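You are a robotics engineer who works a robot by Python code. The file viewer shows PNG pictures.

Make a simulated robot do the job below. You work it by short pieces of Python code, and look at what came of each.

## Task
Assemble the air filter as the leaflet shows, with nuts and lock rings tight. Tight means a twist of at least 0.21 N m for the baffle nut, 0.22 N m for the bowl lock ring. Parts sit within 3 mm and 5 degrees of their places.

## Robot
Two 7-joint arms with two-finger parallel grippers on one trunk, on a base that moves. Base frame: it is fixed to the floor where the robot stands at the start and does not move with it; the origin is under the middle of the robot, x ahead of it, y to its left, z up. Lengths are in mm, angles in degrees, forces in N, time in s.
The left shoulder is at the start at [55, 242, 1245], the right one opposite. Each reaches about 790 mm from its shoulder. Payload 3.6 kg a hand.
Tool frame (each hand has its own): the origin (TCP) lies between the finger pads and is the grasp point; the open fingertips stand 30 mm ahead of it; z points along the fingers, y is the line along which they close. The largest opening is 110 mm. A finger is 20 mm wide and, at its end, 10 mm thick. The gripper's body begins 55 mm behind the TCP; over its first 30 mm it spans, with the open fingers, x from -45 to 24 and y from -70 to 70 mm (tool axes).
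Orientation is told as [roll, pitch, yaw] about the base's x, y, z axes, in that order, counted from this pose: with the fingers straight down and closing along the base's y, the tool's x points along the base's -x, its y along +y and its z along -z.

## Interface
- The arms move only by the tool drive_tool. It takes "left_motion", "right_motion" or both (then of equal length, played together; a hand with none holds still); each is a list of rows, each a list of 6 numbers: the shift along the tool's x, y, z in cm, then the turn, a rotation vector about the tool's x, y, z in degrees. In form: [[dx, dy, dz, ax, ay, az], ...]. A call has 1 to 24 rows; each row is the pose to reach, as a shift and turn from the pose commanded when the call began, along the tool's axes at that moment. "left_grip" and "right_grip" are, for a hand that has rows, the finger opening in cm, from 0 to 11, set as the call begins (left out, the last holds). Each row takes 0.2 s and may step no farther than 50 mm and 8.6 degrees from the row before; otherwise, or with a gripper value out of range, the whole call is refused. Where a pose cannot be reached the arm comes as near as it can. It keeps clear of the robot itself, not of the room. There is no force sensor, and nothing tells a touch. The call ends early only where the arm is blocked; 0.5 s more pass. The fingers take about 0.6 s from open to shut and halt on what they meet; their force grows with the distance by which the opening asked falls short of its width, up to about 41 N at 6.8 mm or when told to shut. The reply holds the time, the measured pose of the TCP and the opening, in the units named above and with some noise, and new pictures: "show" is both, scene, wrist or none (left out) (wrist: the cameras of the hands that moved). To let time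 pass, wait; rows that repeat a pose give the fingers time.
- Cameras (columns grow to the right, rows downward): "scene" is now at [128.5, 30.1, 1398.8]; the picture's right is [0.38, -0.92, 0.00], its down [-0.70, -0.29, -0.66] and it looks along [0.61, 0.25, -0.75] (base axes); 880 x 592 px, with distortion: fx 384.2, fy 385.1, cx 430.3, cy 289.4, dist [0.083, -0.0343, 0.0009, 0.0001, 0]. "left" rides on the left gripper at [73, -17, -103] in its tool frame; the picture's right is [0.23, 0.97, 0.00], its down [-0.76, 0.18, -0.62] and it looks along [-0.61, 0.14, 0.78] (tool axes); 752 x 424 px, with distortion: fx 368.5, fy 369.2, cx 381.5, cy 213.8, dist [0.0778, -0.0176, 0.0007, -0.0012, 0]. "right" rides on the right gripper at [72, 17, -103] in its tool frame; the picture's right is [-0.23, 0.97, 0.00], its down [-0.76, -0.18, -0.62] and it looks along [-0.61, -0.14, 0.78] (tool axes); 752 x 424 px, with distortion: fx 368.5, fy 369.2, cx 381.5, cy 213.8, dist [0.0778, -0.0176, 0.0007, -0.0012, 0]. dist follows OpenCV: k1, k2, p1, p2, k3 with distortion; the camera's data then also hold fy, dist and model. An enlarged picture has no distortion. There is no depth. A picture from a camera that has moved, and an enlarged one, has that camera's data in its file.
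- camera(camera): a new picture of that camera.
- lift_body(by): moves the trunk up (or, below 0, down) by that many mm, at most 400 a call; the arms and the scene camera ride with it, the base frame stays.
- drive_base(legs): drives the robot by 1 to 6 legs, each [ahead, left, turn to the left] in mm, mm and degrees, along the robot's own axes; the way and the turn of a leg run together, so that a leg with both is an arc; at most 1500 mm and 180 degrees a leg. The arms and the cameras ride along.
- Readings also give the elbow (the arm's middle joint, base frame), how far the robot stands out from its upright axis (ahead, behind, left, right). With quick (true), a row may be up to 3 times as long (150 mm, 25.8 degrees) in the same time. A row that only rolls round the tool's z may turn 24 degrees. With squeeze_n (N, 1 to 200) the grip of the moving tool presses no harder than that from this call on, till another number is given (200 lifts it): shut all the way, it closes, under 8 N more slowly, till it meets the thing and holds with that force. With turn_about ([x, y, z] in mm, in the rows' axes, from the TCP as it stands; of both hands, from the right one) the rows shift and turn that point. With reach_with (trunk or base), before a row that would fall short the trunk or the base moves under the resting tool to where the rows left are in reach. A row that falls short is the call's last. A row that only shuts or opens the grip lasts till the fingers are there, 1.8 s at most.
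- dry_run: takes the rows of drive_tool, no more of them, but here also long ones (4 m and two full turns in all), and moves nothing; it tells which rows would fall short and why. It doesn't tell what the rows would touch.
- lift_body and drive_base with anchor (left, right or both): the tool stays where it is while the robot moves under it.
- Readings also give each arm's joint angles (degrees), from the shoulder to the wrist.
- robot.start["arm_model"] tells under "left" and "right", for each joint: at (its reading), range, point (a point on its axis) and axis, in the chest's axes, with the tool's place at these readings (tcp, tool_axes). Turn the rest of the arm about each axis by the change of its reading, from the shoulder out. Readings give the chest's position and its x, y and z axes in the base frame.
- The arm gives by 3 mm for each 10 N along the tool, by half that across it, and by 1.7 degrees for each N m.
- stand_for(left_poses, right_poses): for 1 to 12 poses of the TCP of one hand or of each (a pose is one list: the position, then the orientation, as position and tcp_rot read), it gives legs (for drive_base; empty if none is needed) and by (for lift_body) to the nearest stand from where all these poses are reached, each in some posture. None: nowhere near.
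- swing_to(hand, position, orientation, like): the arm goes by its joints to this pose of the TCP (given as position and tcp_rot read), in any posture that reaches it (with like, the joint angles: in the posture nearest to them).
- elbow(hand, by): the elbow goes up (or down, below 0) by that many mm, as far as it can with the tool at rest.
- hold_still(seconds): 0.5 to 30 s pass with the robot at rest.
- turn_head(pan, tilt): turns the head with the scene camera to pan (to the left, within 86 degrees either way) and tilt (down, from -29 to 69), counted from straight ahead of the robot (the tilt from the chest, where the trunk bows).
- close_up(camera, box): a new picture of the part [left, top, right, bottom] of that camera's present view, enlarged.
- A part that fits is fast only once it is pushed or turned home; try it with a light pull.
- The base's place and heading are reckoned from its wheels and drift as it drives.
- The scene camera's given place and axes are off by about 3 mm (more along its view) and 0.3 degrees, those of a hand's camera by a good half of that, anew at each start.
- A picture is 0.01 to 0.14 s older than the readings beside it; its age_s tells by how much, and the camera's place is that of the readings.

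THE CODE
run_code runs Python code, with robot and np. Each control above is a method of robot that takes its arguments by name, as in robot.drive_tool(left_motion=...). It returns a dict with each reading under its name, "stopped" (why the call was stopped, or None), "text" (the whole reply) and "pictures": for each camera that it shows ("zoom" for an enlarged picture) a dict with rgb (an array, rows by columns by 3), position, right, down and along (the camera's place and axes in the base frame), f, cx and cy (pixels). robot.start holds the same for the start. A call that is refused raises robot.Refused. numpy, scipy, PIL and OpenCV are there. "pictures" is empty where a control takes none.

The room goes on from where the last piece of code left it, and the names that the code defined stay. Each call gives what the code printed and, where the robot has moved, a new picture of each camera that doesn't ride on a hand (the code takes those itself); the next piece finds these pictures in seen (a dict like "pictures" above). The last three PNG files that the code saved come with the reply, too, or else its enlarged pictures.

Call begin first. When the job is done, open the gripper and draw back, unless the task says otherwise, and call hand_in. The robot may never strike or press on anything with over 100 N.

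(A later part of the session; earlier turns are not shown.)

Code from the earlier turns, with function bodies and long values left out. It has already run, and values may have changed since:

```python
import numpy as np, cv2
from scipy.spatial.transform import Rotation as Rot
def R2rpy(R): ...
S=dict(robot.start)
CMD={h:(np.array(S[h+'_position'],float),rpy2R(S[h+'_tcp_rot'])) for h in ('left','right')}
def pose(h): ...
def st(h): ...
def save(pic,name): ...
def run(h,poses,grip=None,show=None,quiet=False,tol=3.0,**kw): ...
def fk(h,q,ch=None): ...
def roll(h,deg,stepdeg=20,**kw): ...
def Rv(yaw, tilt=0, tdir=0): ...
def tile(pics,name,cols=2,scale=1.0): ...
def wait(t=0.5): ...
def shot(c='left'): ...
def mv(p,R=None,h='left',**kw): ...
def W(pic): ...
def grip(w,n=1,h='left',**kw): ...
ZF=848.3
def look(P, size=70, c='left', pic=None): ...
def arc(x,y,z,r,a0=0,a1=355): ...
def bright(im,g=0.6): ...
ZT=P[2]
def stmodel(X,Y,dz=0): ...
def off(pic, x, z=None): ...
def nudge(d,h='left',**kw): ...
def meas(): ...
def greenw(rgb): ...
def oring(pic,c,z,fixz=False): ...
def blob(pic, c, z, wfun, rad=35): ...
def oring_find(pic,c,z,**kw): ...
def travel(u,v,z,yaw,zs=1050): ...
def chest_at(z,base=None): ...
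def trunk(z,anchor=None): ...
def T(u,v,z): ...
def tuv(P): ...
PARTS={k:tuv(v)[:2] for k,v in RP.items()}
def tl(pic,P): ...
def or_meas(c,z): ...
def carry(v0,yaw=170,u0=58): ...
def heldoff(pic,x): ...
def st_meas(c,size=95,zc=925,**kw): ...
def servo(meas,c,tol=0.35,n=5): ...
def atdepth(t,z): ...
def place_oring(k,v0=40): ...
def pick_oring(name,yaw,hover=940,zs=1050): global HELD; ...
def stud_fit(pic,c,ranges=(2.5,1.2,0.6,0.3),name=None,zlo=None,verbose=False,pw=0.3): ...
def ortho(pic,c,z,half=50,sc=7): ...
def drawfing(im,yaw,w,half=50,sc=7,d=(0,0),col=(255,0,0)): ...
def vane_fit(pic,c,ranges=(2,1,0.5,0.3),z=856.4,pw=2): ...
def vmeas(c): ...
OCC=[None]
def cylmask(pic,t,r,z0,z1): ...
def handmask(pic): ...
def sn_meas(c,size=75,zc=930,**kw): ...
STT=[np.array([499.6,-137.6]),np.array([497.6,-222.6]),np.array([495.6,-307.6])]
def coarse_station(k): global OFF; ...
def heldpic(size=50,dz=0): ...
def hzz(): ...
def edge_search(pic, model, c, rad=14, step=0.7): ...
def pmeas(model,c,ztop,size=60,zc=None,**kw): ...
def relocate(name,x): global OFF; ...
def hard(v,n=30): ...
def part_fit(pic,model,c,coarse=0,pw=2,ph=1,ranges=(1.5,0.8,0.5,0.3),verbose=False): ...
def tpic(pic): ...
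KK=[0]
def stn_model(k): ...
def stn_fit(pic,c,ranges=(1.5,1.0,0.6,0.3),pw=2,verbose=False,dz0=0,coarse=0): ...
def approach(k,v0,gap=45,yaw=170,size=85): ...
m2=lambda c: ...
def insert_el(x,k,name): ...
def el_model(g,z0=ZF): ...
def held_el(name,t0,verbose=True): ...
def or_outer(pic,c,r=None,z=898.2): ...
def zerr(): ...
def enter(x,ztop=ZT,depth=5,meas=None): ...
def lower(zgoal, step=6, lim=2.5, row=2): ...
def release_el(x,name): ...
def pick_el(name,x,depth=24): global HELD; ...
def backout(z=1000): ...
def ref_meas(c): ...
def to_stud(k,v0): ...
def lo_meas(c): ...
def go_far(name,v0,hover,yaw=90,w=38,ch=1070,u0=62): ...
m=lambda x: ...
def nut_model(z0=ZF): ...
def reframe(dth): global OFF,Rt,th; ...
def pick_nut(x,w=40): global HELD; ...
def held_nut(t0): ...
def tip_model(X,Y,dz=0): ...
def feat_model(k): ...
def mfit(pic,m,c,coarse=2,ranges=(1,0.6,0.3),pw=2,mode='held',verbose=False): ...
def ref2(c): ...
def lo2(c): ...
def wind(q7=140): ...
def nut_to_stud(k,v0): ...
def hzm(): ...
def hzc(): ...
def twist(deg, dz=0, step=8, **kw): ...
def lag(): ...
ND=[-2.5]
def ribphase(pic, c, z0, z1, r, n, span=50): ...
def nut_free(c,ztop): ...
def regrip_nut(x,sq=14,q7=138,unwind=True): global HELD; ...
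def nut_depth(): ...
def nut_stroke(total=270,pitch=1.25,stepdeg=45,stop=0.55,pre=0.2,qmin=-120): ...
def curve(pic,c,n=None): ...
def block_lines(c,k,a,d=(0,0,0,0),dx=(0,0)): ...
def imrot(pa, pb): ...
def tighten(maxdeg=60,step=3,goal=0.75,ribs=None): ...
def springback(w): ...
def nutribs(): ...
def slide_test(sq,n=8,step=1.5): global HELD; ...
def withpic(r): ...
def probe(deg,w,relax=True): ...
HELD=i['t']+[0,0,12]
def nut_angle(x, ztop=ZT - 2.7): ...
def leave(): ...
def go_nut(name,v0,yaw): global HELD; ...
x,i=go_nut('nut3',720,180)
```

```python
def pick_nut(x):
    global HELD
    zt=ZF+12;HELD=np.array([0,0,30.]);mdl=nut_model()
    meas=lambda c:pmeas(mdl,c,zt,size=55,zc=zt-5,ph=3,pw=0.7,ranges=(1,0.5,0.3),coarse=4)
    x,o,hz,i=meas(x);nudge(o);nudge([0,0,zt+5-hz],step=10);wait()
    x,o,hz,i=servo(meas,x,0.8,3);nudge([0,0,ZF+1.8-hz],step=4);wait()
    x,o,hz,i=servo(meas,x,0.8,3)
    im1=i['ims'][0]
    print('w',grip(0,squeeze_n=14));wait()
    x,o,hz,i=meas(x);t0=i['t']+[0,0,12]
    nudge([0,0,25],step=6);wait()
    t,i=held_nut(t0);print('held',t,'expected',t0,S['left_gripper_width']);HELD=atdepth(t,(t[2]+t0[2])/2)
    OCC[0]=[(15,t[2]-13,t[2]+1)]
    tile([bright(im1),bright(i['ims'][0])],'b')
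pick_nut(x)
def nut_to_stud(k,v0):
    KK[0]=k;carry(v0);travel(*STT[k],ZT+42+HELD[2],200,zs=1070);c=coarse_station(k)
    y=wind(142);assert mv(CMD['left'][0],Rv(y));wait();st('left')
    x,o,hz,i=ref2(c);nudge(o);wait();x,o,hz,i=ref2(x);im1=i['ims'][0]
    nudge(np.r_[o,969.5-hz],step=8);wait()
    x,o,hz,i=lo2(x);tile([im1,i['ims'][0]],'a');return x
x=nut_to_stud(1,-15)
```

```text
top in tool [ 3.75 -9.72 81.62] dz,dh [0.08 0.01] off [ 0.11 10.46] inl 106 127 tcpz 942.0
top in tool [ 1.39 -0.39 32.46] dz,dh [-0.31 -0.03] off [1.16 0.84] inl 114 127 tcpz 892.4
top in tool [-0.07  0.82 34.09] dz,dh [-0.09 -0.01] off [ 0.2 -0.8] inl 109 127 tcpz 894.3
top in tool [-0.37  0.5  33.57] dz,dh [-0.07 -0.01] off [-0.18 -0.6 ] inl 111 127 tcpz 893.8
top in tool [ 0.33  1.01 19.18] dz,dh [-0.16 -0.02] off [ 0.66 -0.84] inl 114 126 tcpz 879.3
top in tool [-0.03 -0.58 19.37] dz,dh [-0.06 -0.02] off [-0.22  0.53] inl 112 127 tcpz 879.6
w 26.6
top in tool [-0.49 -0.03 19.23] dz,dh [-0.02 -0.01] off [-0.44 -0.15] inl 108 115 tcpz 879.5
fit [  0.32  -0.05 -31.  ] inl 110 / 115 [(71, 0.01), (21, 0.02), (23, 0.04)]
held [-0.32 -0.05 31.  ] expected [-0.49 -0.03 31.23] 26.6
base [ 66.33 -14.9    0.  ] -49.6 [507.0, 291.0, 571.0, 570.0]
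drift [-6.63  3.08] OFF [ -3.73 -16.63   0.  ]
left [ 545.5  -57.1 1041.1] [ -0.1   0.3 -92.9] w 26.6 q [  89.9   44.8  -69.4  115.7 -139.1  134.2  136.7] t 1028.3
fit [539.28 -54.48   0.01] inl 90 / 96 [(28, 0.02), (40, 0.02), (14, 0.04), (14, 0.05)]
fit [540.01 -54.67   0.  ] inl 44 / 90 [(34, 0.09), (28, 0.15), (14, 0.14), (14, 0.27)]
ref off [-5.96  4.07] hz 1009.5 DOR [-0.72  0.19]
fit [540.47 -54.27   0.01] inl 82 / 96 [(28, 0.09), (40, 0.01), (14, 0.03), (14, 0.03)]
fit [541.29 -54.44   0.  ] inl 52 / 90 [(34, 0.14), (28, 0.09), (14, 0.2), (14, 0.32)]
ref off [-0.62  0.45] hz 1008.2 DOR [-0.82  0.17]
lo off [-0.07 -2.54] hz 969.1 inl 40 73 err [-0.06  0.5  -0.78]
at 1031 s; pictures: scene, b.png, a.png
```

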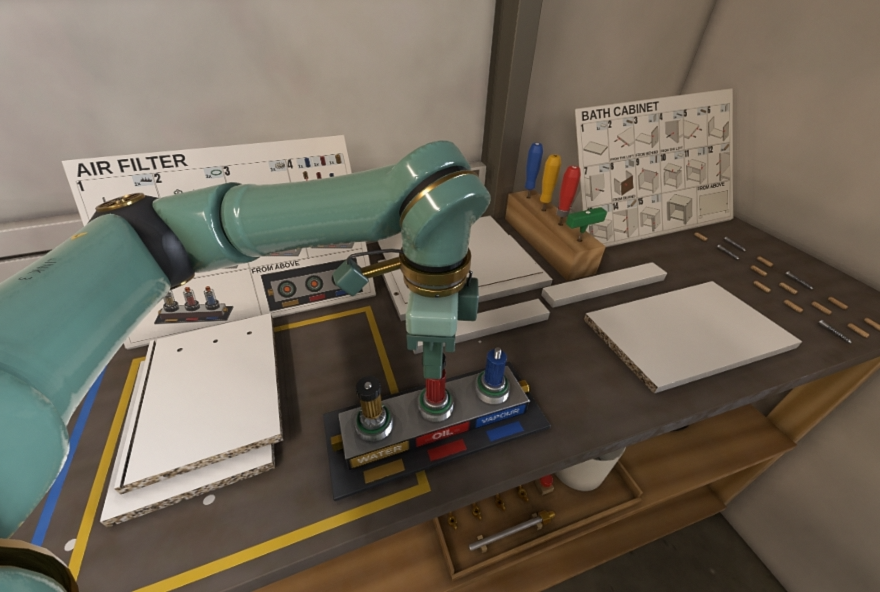

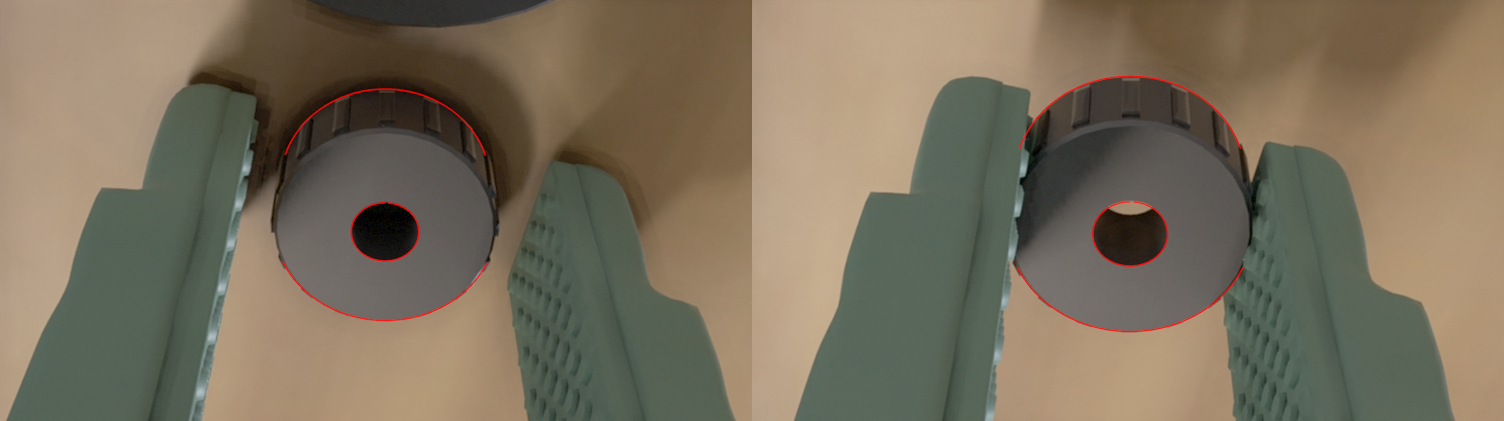

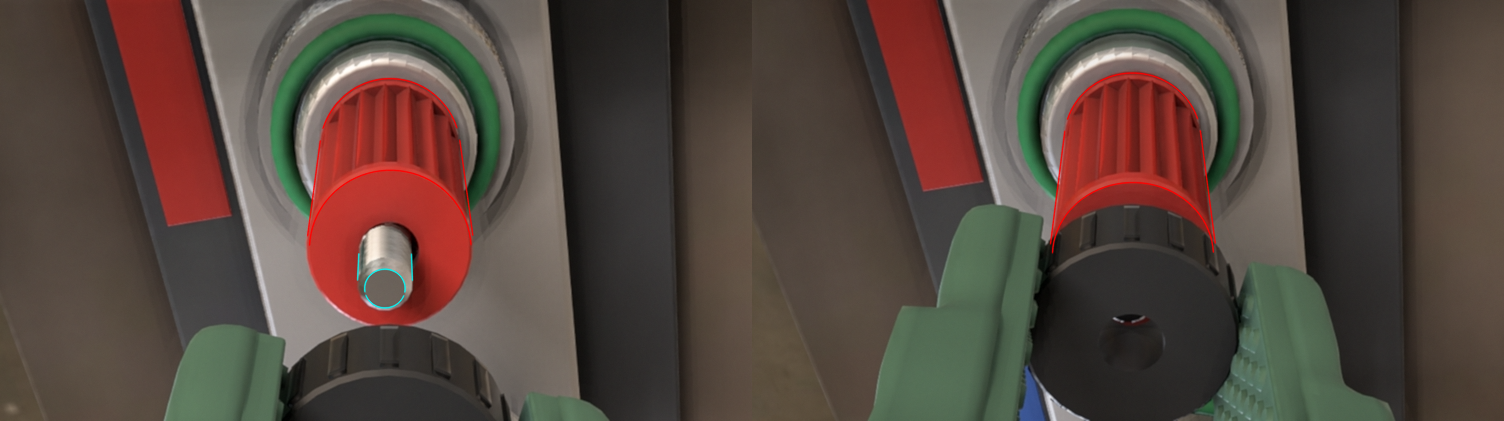

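```python
def nut_on(x):
    x,o,hz,i=enter(x,meas=lo2)
    for k in range(10):
        nudge([0,0,-1.3]);wait();a=hzm();print(round(hzc(),1),round(a,1))
        if a-hzc()>1.6 and hzc()<958.5:break
        assert a-hzc()<3.5
    return x
def stroke(total=270,pitch=1.25,pre=0.0):
    nudge([0,0,-pre])
    for k in range(3):
        twist(total/3,-pitch*total/3/360);l=lag();wait();x_,i=nut_depth()
        print(' lag',round(l[0],2),'hz',round(l[1],1),'cmd',round(hzc(),1),'tip',x_,i['inl'],'q7',S['left_joint angles'][6],'w',S['left_gripper_width'])
        if l[0]>0.5: break
    return i
x=nut_on(x);ND[0]=-2.1
x_,i=nut_depth();print(x_);i=stroke();save(bright(i['ims'][0]),'a')
```

```text
lo off [-0.06 -2.53] hz 969.1 inl 37 73 err [-0.06  0.5  -0.78]
lo off [0.02 0.7 ] hz 968.9 inl 53 85 err [-1.1  -0.27 -0.88]
lo off [-0.43 -0.12] hz 969.3 inl 43 82 err [-0.62  0.57 -0.48]
lo off [ 0.21 -0.01] hz 970.4 inl 41 87 err [0.53 1.07 0.92]
lo off [0.   0.11] hz 962.2 inl 42 70 err [0.03 0.57 0.14]
zerr 0.6 -1.2 -0.1
961.0 961.7
959.7 959.8
958.4 958.7
957.1 957.2
955.8 957.2
954.5 957.2
[ 0.04 -0.08 -2.39]
 lag 0.05 hz 956.4 cmd 954.2 tip [ 0.13 -0.05 -2.13] 89 q7 59.2 w 26.6
 lag -0.21 hz 955.5 cmd 953.9 tip [ 0.43 -0.03 -1.97] 81 q7 -25.8 w 26.6
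 lag 0.19 hz 955.2 cmd 953.6 tip [ 0.3  -0.03 -1.32] 96 q7 -111.8 w 26.6
at 1053 s; pictures: scene, a.png
```

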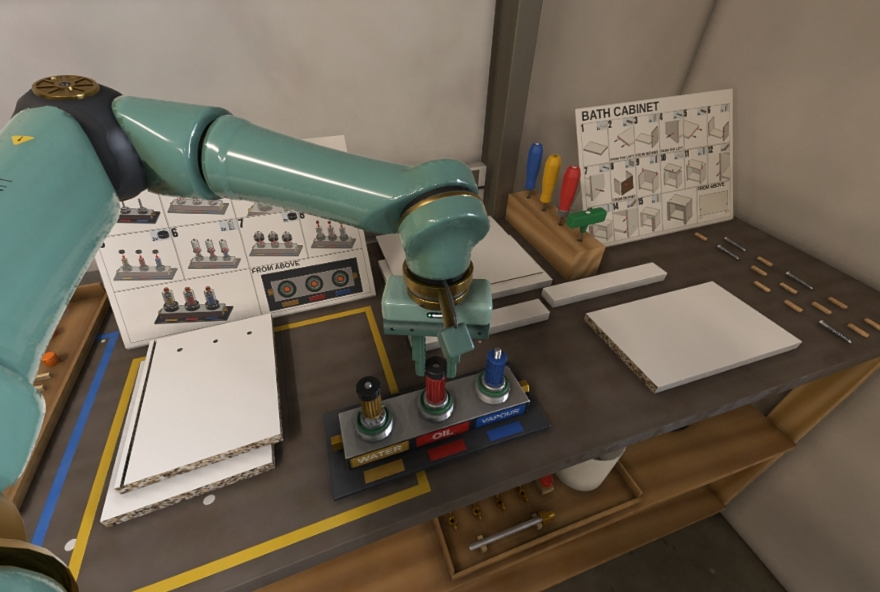

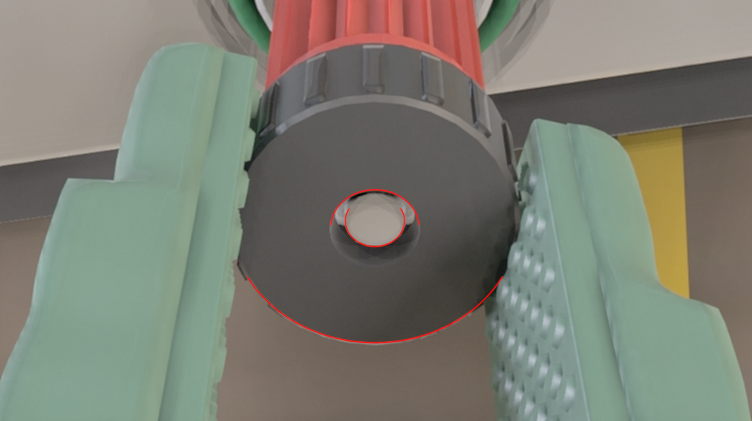

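```python
def rundown(x,n=4):
    for s_ in range(n):
        d0=ND[0];x=regrip_nut(x,sq=12,q7=150);i=stroke();
        if abs(ND[0]-d0-0.94)>0.6: print('tip fit odd',ND[0],d0);ND[0]=d0+0.94
    save(bright(i['ims'][0]),'a');return x
x=rundown(x)
```

```text
nut in tool [ 0.47  0.43 19.56] inl 102 115
  nut in tool [-0.45  0.22 20.24] inl 103 116
  nut in tool [ 1.01 -0.49 20.4 ] inl 99 116
  nut in tool [ 0.16 -0.15 20.23] inl 105 115
  nut in tool [ 0.05  0.07 20.48] inl 92 100
 lag 0.01 hz 955.6 cmd 954.0 tip [ 0.89  0.08 -1.1 ] 92 q7 51.6 w 26.9
 lag -0.21 hz 954.7 cmd 953.7 tip [ 0.83  0.05 -0.78] 79 q7 -33.5 w 26.9
 lag -0.24 hz 954.2 cmd 953.4 tip [ 0.5   0.07 -0.49] 90 q7 -120.4 w 26.7
  nut in tool [-0.16  0.78 19.27] inl 104 115
  nut in tool [-0.02  0.34 18.93] inl 104 115
  nut in tool [-0.32  0.04 18.77] inl 93 101
 lag 0.14 hz 955.0 cmd 954.9 tip [ 0.41 -0.01 -0.2 ] 93 q7 52.7 w 28.0
 lag -0.37 hz 954.3 cmd 954.6 tip [ 0.49 -0.01  0.04] 85 q7 -32.9 w 28.2
 lag -0.3 hz 954.0 cmd 954.3 tip [ 0.28 -0.05  0.46] 92 q7 -119.9 w 28.2
  nut in tool [-0.46 -0.3  19.88] inl 108 116
  nut in tool [-0.47 -0.34 19.94] inl 107 116
  nut in tool [ 1.25  0.25 18.95] inl 104 116
  nut in tool [-0.66  0.2  19.45] inl 107 116
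  nut in tool [-0.97  0.01 19.79] inl 87 97
 lag -0.27 hz 953.7 cmd 952.9 tip [1.09 0.02 0.73] 94 q7 51.9 w 26.7
 lag -0.11 hz 952.8 cmd 952.6 tip [1.43 0.04 0.9 ] 81 q7 -32.7 w 26.7
 lag 0.11 hz 952.8 cmd 952.3 tip [1.18 0.03 1.41] 93 q7 -119.4 w 26.7
  nut in tool [ 1.02 -1.65 18.63] inl 82 117
  nut in tool [-0.68  0.93 19.83] inl 92 115
  nut in tool [-0.57 -0.53 19.17] inl 97 117
  nut in tool [ 0.06  0.37 18.85] inl 94 116
  nut in tool [ 0.33  0.03 19.16] inl 76 100
 lag -0.23 hz 952.2 cmd 952.6 tip [-0.34  0.01  1.67] 78 q7 52.2 w 27.8
 lag -0.28 hz 951.6 cmd 952.3 tip [0.02 0.02 1.5 ] 85 q7 -33.1 w 27.8
 lag -0.1 hz 952.3 cmd 952.0 tip [-0.26  0.06  2.34] 89 q7 -119.8 w 27.8
at 1129 s; pictures: scene, a.png
```

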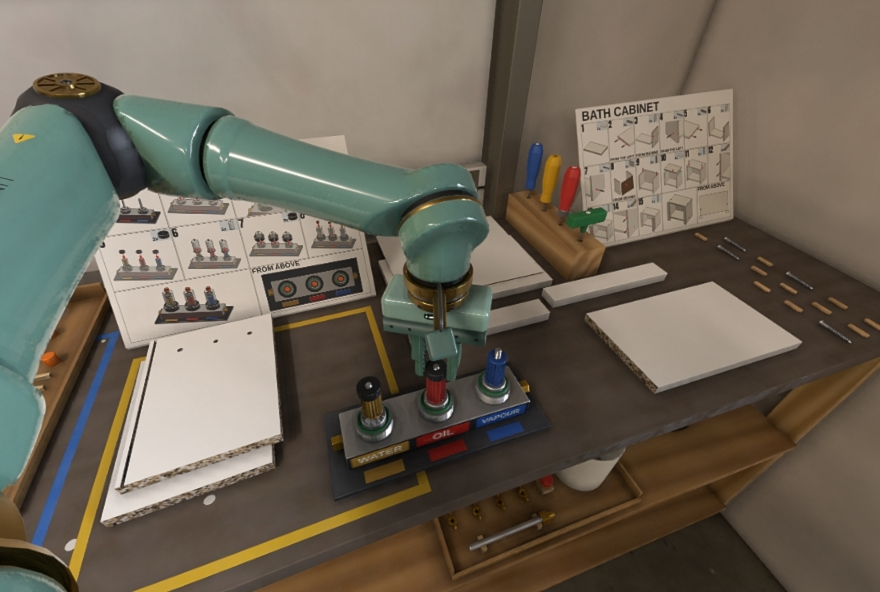

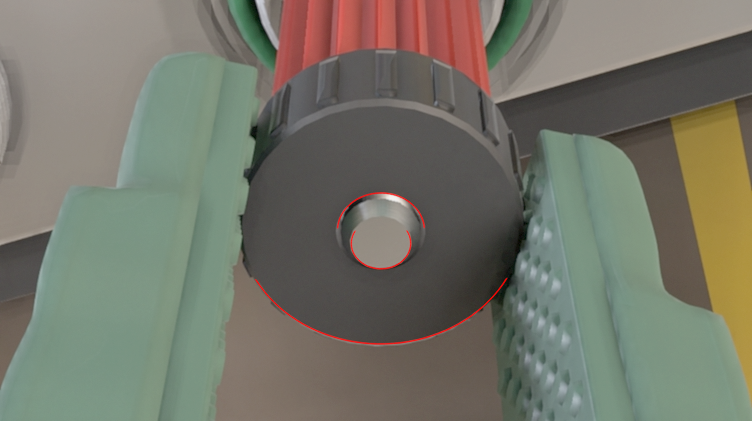

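```python
def tighten(maxdeg=240,step=5,goal=0.85,ribs=None,per=24,slipmax=5,pitch=1.25):
    L=[];ph0=ribs();slip=0;base=None
    for k in range(1,int(maxdeg/step)+1):
        twist(step,-pitch*step/360);l=lag();L.append(l[0]);ph=ribs();slip+=(ph-ph0+per/2)%per-per/2;ph0=ph
        print('turn',step*k,'lag',round(l[0],2),'hz',round(l[1],1),'slip',round(slip,1),'w',S['left_gripper_width'])
        if (k>1 and np.mean(L[-2:])>goal) or slip>slipmax: return True
    return False
x=regrip_nut(x,sq=30,q7=150);tighten(240,5,0.7,nutribs)
```

```text
nut in tool [ 0.69  0.22 20.01] inl 93 117
  nut in tool [-0.19 -0.02 19.68] inl 93 116
  nut in tool [-0.08 -0.01 20.24] inl 80 97
turn 5 lag -0.0 hz 951.9 slip -0.4 w 26.2
turn 10 lag 0.21 hz 952.2 slip -0.1 w 26.2
turn 15 lag -0.14 hz 951.6 slip 0.2 w 26.2
turn 20 lag 0.28 hz 952.2 slip 0.2 w 26.2
turn 25 lag -0.12 hz 952.3 slip 0.6 w 26.2
turn 30 lag 0.07 hz 952.0 slip 0.8 w 26.2
turn 35 lag 0.16 hz 951.4 slip 0.6 w 26.2
turn 40 lag -0.11 hz 951.5 slip 1.4 w 26.2
turn 45 lag 0.22 hz 951.8 slip 1.8 w 26.2
turn 50 lag 0.1 hz 951.3 slip 1.7 w 26.2
turn 55 lag 0.38 hz 951.5 slip 0.9 w 26.2
turn 60 lag 0.4 hz 951.7 slip 1.3 w 26.2
turn 65 lag 0.14 hz 951.8 slip 1.1 w 26.2
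turn 70 lag 0.32 hz 951.6 slip 1.3 w 26.2
turn 75 lag 0.44 hz 951.5 slip 0.5 w 26.2
turn 80 lag 0.32 hz 951.9 slip 0.7 w 26.2
turn 85 lag 0.35 hz 951.7 slip 0.8 w 26.2
turn 90 lag 0.46 hz 951.4 slip 0.6 w 26.2
turn 95 lag 0.2 hz 951.7 slip 0.4 w 26.2
turn 100 lag 0.49 hz 951.0 slip 0.3 w 26.2
turn 105 lag 0.43 hz 951.4 slip 0.3 w 26.2
turn 110 lag 0.4 hz 951.7 slip 0.0 w 26.2
turn 115 lag 0.42 hz 951.6 slip 0.3 w 26.2
turn 120 lag 0.53 hz 951.7 slip 1.8 w 26.2
turn 125 lag 0.51 hz 951.6 slip 1.8 w 26.3
turn 130 lag 0.77 hz 951.5 slip 2.4 w 26.3
turn 135 lag 0.7 hz 951.0 slip 3.1 w 26.3
at 1151 s; pictures: scene, 2664_zoom.png, 2668_zoom.png, 2672_zoom.png
```

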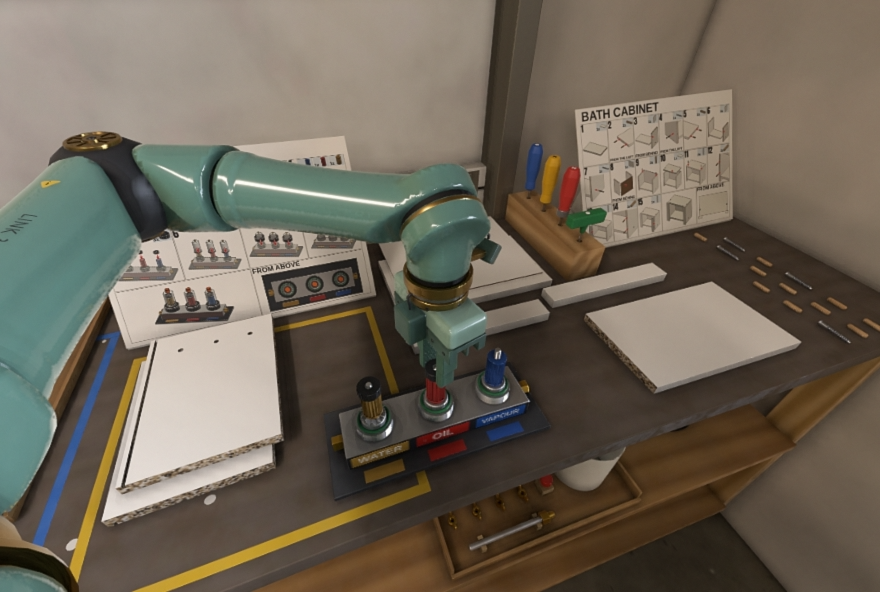

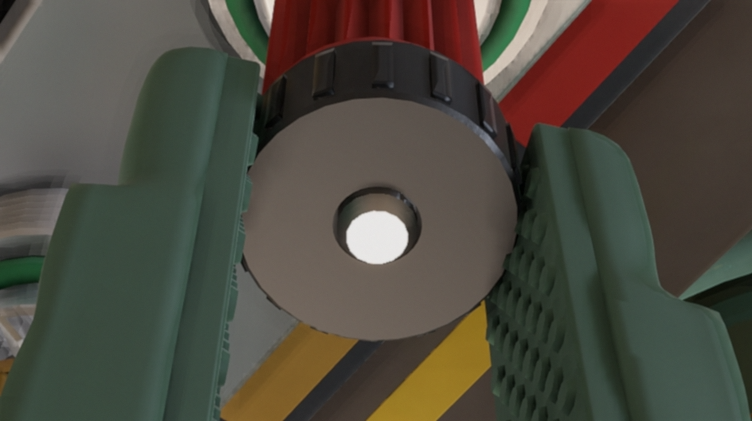

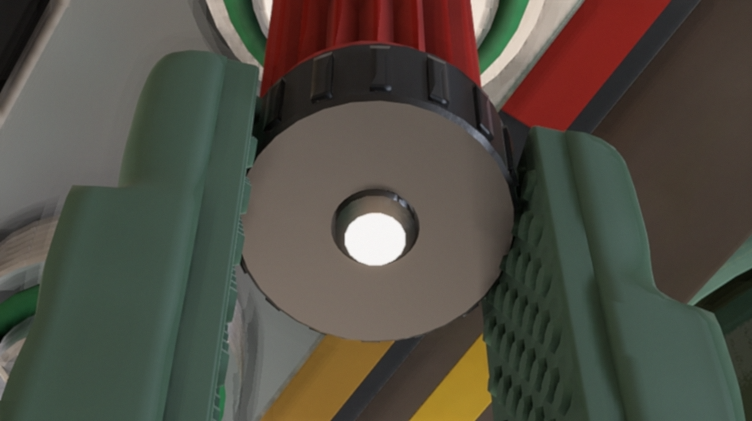

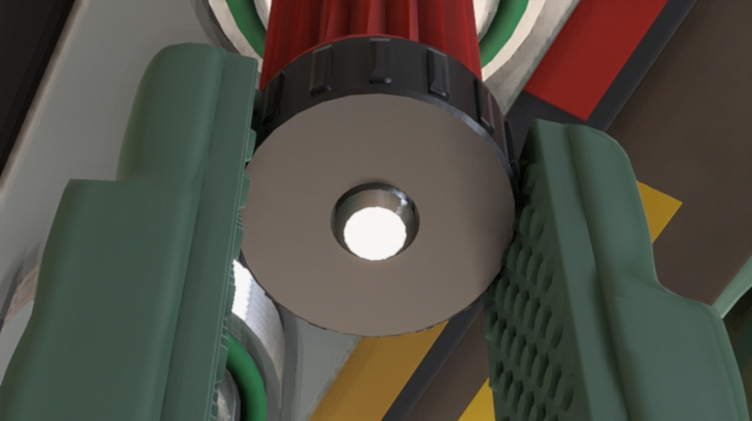

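```python
probe(2,37,relax=False);print('angle',nut_angle(x))
for k in range(2):
    grip(0,squeeze_n=30);wait();probe(2,37,relax=False);print('angle',nut_angle(x))
leave()
x,i=go_nut('nut1',520,200)
```

```text
step 2 call s 0.4 turned -1.77 later [] after release -0.66 -> N m 0.39
angle 20.5
step 2 call s 0.5 turned -1.11 later [] after release -1.22 -> N m 0.72
angle 21.3
step 2 call s 0.5 turned -1.04 later [] after release -0.62 -> N m 0.37
angle 23.3
base [ 56.99 525.55   0.  ] -49.5 [509.0, 317.0, 567.0, 570.0]
fit [434.51 540.25   0.01   0.14] inl 103 / 127 [(71, 0.02), (28, 0.17), (28, 0.09)]
top in tool [ 8.89  0.66 80.66] dz,dh [0.01 0.14] off [7.27 5.3 ] inl 103 127 tcpz 941.1
drift [7.86 4.36]
at 1171 s; pictures: scene, b.png
```

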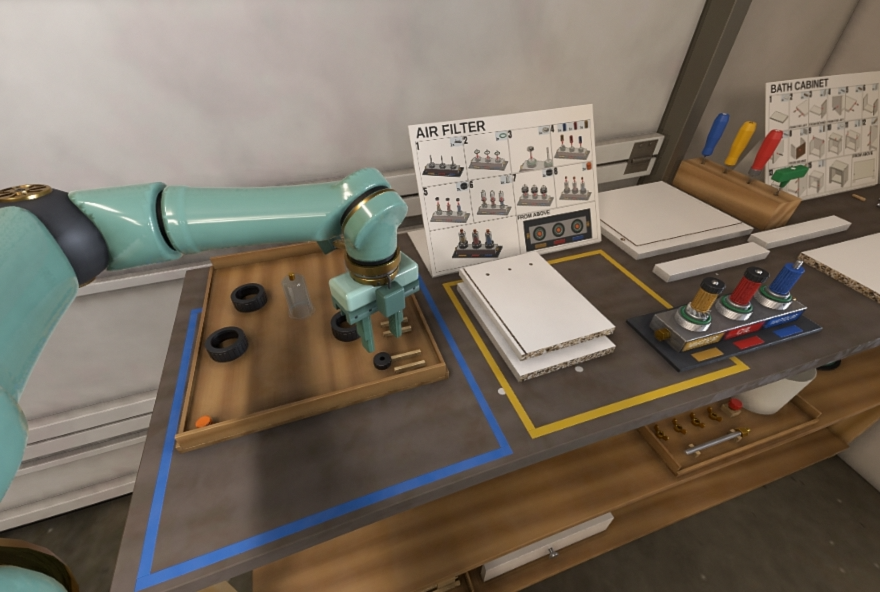

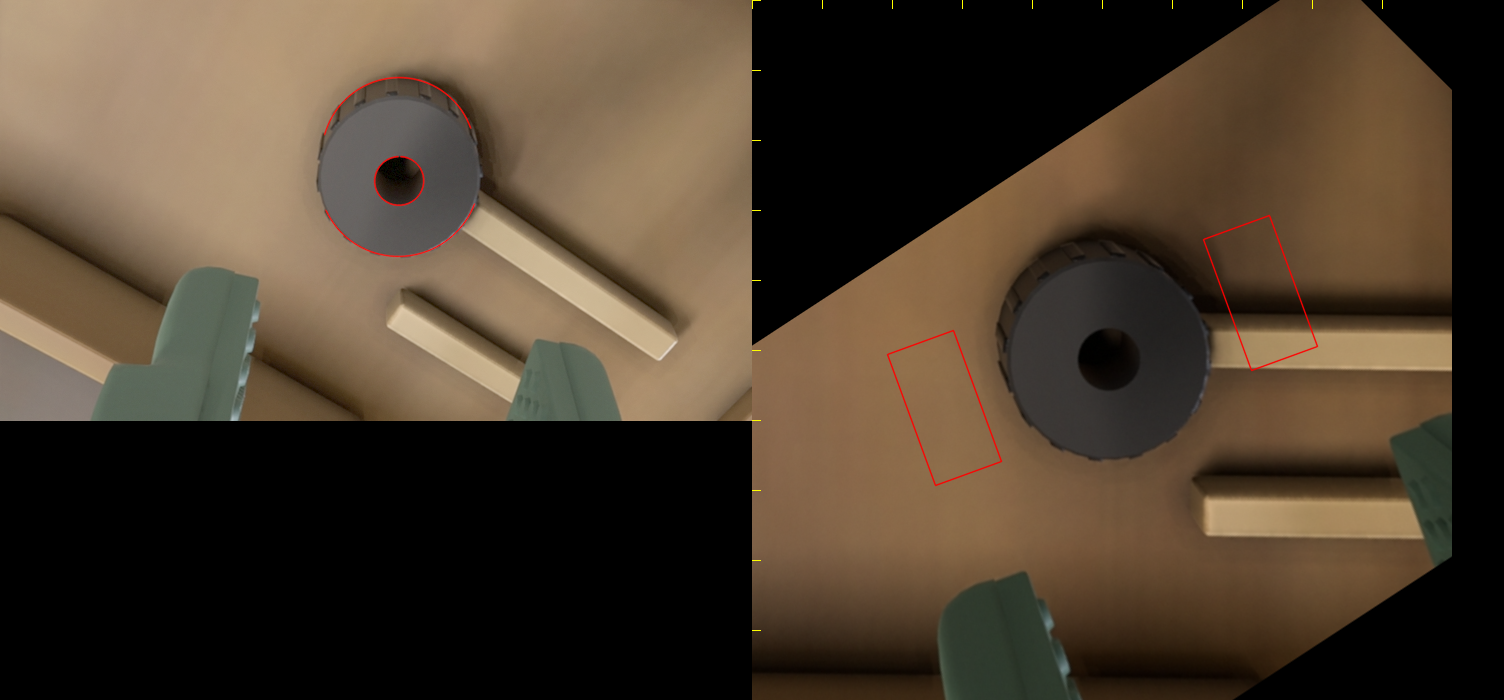

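```python
assert mv(np.r_[x[:2],940],Rv(238));wait();st('left')
pick_nut(x)
x=nut_to_stud(2,-100)
```

```text
left [435.1 540.1 939.9] [  -0.3    0.  -101.9] w 37.2 q [  82.2   60.2  -78.1  105.5 -133.5  109.3  116.8] t 1173.3
top in tool [ 0.31 -0.32 79.89] dz,dh [0.08 0.01] off [-0.43  0.44] inl 104 127 tcpz 940.3
top in tool [-0.69  0.94 36.66] dz,dh [0.06 0.  ] off [ 0.76 -0.87] inl 101 127 tcpz 897.0
top in tool [ 0.74  0.23 35.65] dz,dh [-0.1  -0.02] off [0.36 0.68] inl 100 127 tcpz 895.8
top in tool [ 0.41 -0.81 20.19] dz,dh [-0.01 -0.  ] off [-0.67  0.56] inl 102 127 tcpz 880.5
top in tool [ 0.02  0.5  20.39] dz,dh [0.07 0.01] off [ 0.51 -0.1 ] inl 106 127 tcpz 880.8
w 27.7
top in tool [ 0.4  -0.04 20.43] dz,dh [0.01 0.  ] off [0.08 0.38] inl 93 118 tcpz 880.7
fit [ -0.35   0.   -32.59] inl 105 / 118 [(71, 0.07), (23, 0.09), (24, 0.04)]
held [ 0.35  0.   32.59] expected [ 0.4  -0.04 32.43] 27.7
base [ 66.04 -97.23   0.  ] -48.4 [524.0, 307.0, 567.0, 569.0]
drift [ 4.37 -1.84] OFF [  0.63 -18.47   0.  ]
left [ 567.9 -134.1 1041.7] [ -0.1  -0.1 -93.3] w 27.7 q [  90.9   43.   -70.9  114.3 -138.1  132.4  137. ] t 1199.4
fit [ 573.38 -135.99    0.01] inl 69 / 70 [(4, 0.03), (38, 0.01), (14, 0.05), (14, 0.03)]
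fit [ 574.02 -136.24    0.  ] inl 52 / 90 [(34, 0.12), (28, 0.09), (14, 0.19), (14, 0.25)]
ref off [ 5.29 -2.  ] hz 1009.1 DOR [-0.64  0.25]
fit [ 572.48 -136.24    0.  ] inl 84 / 96 [(28, 0.04), (40, 0.01), (14, 0.02), (14, 0.03)]
fit [ 573.11 -136.55    0.  ] inl 57 / 90 [(34, 0.11), (28, 0.08), (14, 0.14), (14, 0.27)]
ref off [-0.5   0.55] hz 1008.0 DOR [-0.63  0.32]
lo off [-1.11  0.72] hz 969.7 inl 54 85 err [ 1.45 -1.54  0.26]
at 1202 s; pictures: scene, b.png, a.png
```

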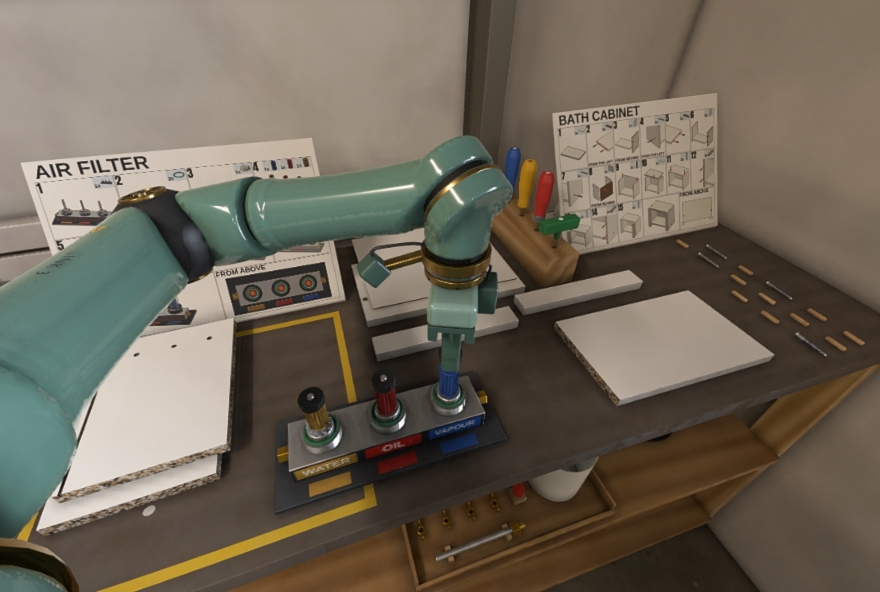

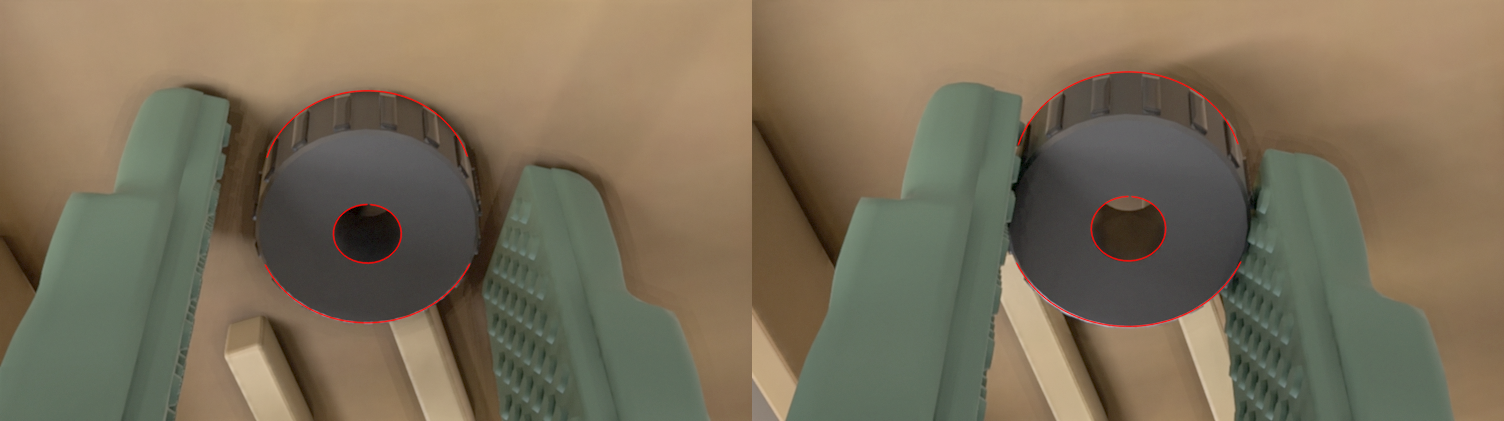

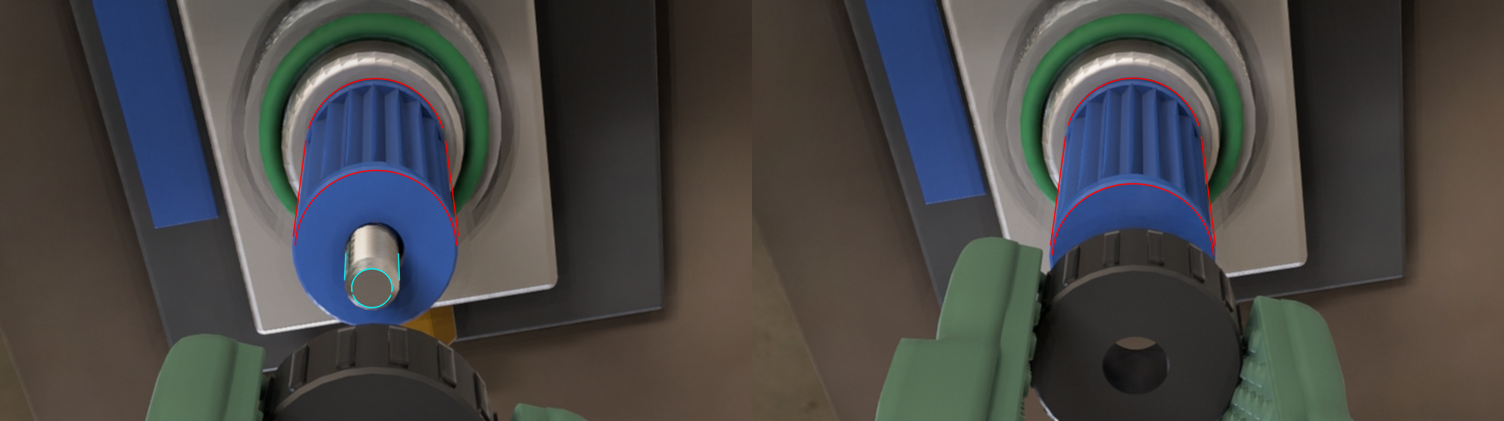

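```python
x=nut_on(x);ND[0]=-2.2
x_,i=nut_depth();print(x_);d0=ND[0];i=stroke();save(bright(i['ims'][0]),'a')
assert ND[0]-d0>0.5
x=rundown(x)
```

```text
lo off [-1.11  0.73] hz 969.7 inl 57 85 err [ 1.45 -1.54  0.26]
lo off [-0.46 -1.47] hz 970.9 inl 42 81 err [ 1.65 -0.67  0.86]
lo off [0.81 0.77] hz 971.0 inl 53 86 err [ 1.02 -0.7   1.46]
lo off [ 0.   -0.84] hz 971.4 inl 40 84 err [0.41 0.14 1.36]
lo off [ 0.04 -0.73] hz 971.4 inl 42 86 err [0.31 0.71 1.36]
lo off [ 0.25 -0.01] hz 971.4 inl 41 87 err [1.58 0.59 1.86]
lo off [0.07 1.16] hz 962.8 inl 47 76 err [ 0.58 -0.91  1.3 ]
zerr 1.5 1.5 1.3
960.2 960.9
958.9 958.9
957.6 958.0
956.3 956.8
955.0 956.8
[-0.84 -0.01 -2.42]
 lag -0.07 hz 956.4 cmd 954.7 tip [-0.79  0.   -2.2 ] 88 q7 57.2 w 27.9
 lag -0.17 hz 955.9 cmd 954.4 tip [-0.55 -0.05 -2.02] 81 q7 -27.7 w 27.9
 lag -0.05 hz 955.0 cmd 954.0 tip [-0.1   0.05 -1.31] 89 q7 -114.4 w 27.8
  nut in tool [ 1.75  1.26 20.46] inl 106 114
  nut in tool [-1.28  0.33 19.97] inl 102 117
  nut in tool [ 0.77 -0.64 20.32] inl 101 115
  nut in tool [-0.7  -0.26 20.14] inl 102 116
  nut in tool [-0.39 -0.05 19.41] inl 83 101
 lag -0.43 hz 955.2 cmd 955.1 tip [ 0.5   0.03 -1.16] 97 q7 51.8 w 27.6
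 lag -0.32 hz 955.1 cmd 954.7 tip [ 0.59  0.02 -0.93] 87 q7 -33.2 w 27.6
 lag 0.13 hz 955.0 cmd 954.4 tip [ 0.33 -0.05 -0.39] 94 q7 -119.7 w 27.6
  nut in tool [-0.48 -1.04 19.47] inl 91 116
  nut in tool [-0.19  0.59 19.69] inl 102 113
  nut in tool [ 0.15  0.11 19.94] inl 98 116
  nut in tool [ 0.66  0.02 19.85] inl 85 98
 lag -0.28 hz 954.4 cmd 953.7 tip [-0.57  0.02 -0.19] 94 q7 52.1 w 27.1
 lag -0.19 hz 953.7 cmd 953.4 tip [-0.41 -0.02  0.04] 85 q7 -33.1 w 27.0
 lag 0.02 hz 954.4 cmd 953.1 tip [0.14 0.05 0.54] 94 q7 -119.8 w 26.8
  nut in tool [-0.38  0.22 20.25] inl 101 115
  nut in tool [-0.02  0.03 20.08] inl 86 101
 lag -0.2 hz 952.6 cmd 952.5 tip [ 0.14 -0.04  0.7 ] 93 q7 51.9 w 27.8
 lag -0.1 hz 952.3 cmd 952.2 tip [ 0.31 -0.02  0.91] 85 q7 -33.2 w 27.8
 lag -0.21 hz 952.4 cmd 951.9 tip [0.14 0.05 1.46] 82 q7 -120.3 w 27.8
  nut in tool [-0.14  0.54 19.88] inl 94 116
  nut in tool [-0.1   0.53 19.93] inl 94 115
  nut in tool [ 0.09  0.09 19.41] inl 93 115
  nut in tool [-0.08  0.12 20.39] inl 78 95
 lag 0.13 hz 952.1 cmd 951.3 tip [0.43 0.1  1.52] 74 q7 51.8 w 26.7
 lag -0.14 hz 951.6 cmd 951.0 tip [0.81 0.15 1.55] 83 q7 -33.5 w 26.7
 lag 0.09 hz 951.0 cmd 950.7 tip [0.44 0.18 2.31] 85 q7 -120.6 w 26.7
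at 1299 s; pictures: scene, a.png
```

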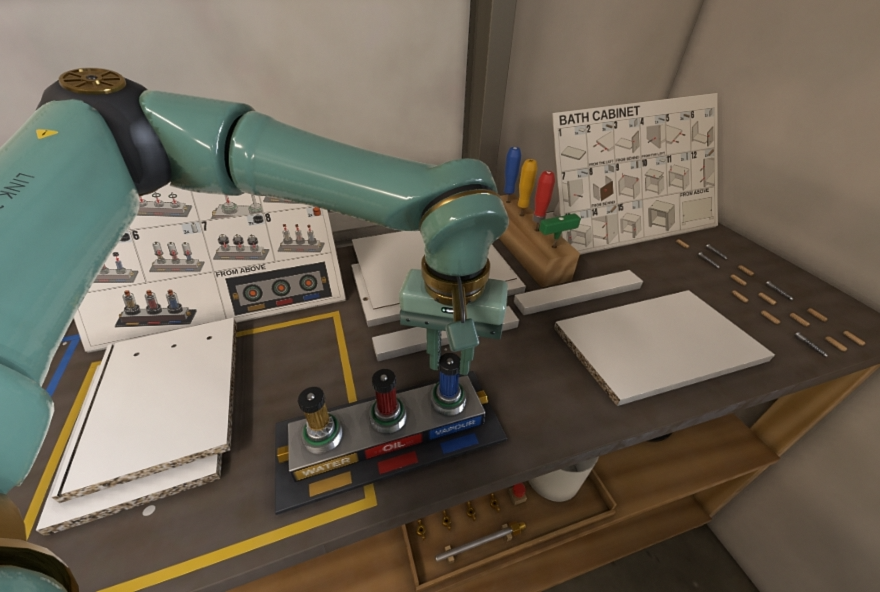

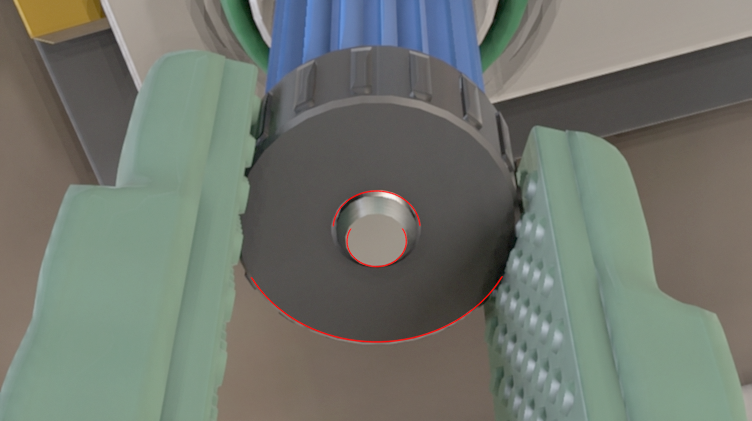

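```python
x=regrip_nut(x,sq=30,q7=150);tighten(240,5,0.7,nutribs)
probe(2,37,relax=False);print('angle',nut_angle(x))
for k in range(2):
    grip(0,squeeze_n=30);wait();probe(2,37,relax=False);print('angle',nut_angle(x))
```

```text
nut in tool [-0.39 -1.91 20.1 ] inl 103 117
  nut in tool [-0.66  0.79 19.75] inl 99 115
  nut in tool [ 0.72  0.09 20.02] inl 97 116
  nut in tool [ 0.66  0.09 19.98] inl 96 116
  nut in tool [ 0.38 -0.01 19.13] inl 71 101
turn 5 lag 0.25 hz 952.1 slip -0.3 w 27.5
turn 10 lag -0.12 hz 951.7 slip 0.6 w 27.5
turn 15 lag 0.08 hz 951.7 slip 0.8 w 27.5
turn 20 lag 0.08 hz 952.3 slip 0.9 w 27.5
turn 25 lag 0.27 hz 952.3 slip 1.5 w 27.5
turn 30 lag -0.01 hz 952.0 slip 1.9 w 27.5
turn 35 lag 0.22 hz 952.1 slip 2.1 w 27.5
turn 40 lag -0.03 hz 952.3 slip 2.3 w 27.5
turn 45 lag 0.22 hz 951.9 slip 2.8 w 27.5
turn 50 lag 0.1 hz 952.1 slip 3.4 w 27.5
turn 55 lag -0.03 hz 951.8 slip 3.3 w 27.5
turn 60 lag 0.41 hz 951.9 slip 2.8 w 27.5
turn 65 lag 0.2 hz 952.2 slip 2.3 w 27.5
turn 70 lag 0.18 hz 952.1 slip 2.0 w 27.5
turn 75 lag 0.4 hz 951.7 slip 2.1 w 27.5
turn 80 lag 0.32 hz 952.2 slip 2.2 w 27.5
turn 85 lag 0.53 hz 951.7 slip 1.9 w 27.5
turn 90 lag 0.43 hz 951.8 slip 2.7 w 27.5
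turn 95 lag 0.65 hz 952.1 slip 2.8 w 27.5
turn 100 lag 0.3 hz 952.8 slip 6.3 w 27.4
step 2 call s 0.5 turned -1.88 later [] after release -0.16 -> N m 0.1
angle 19.8
step 2 call s 0.5 turned -1.68 later [] after release -0.64 -> N m 0.37
angle 19.4
step 2 call s 0.5 turned -1.57 later [] after release 0.17 -> N m -0.1
angle 19.8
at 1327 s; pictures: scene, 3085_zoom.png, 3094_zoom.png, 3103_zoom.png
```

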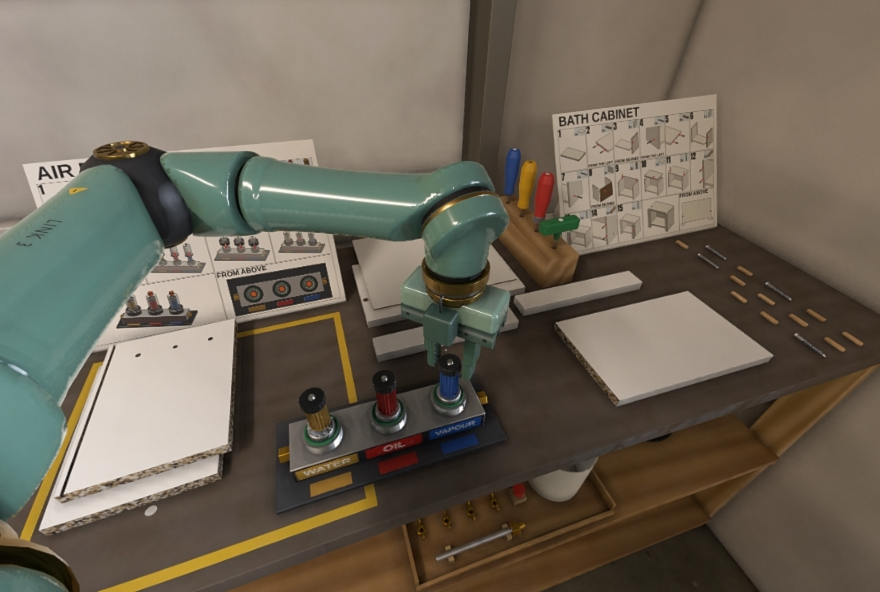

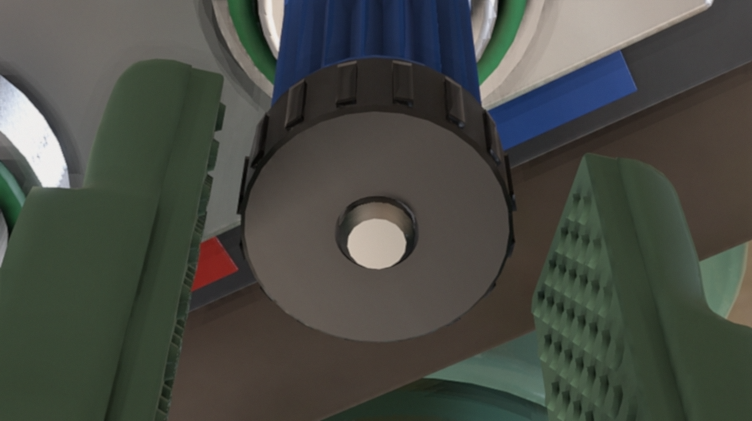

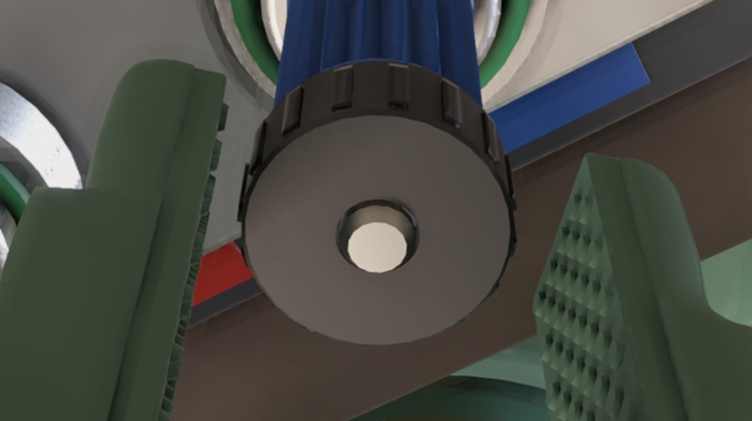

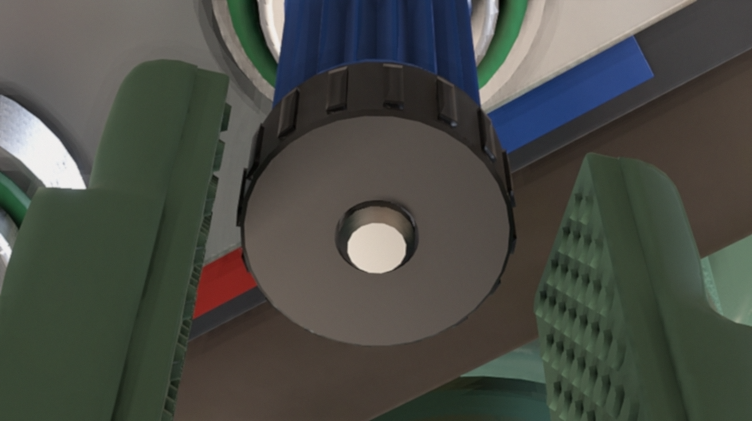

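```python
for k in range(6):
    twist(5);wait();w=grip(0,squeeze_n=30);wait();w=S['left_gripper_width'];print(k,w)
    if w<26.5:break
    grip(37,squeeze_n=200)
x,o,hz,i=nut_free(x,ZT-2.7);HELD=i['t']+[0,0,12]
tighten(60,5,0.7,nutribs)
probe(2,37,relax=False);print('angle',nut_angle(x))
for k in range(2):
    grip(0,squeeze_n=30);wait();probe(2,37,relax=False);print('angle',nut_angle(x))
```

```text
0 26.4
  nut in tool [ 0.12 -0.04 20.66] inl 87 98
turn 5 lag 0.67 hz 951.6 slip 0.5 w 26.4
turn 10 lag 0.42 hz 951.1 slip 1.0 w 26.4
turn 15 lag 0.58 hz 951.6 slip 2.2 w 26.4
turn 20 lag 0.91 hz 951.6 slip 2.8 w 26.4
step 2 call s 0.5 turned -1.41 later [] after release -1.05 -> N m 0.62
angle 12.0
step 2 call s 0.5 turned -1.18 later [] after release -0.71 -> N m 0.42
angle 13.3
step 2 call s 0.5 turned -1.06 later [] after release -0.74 -> N m 0.44
angle 15.5
at 1339 s; pictures: scene, 3135_zoom.png, 3144_zoom.png, 3153_zoom.png
```

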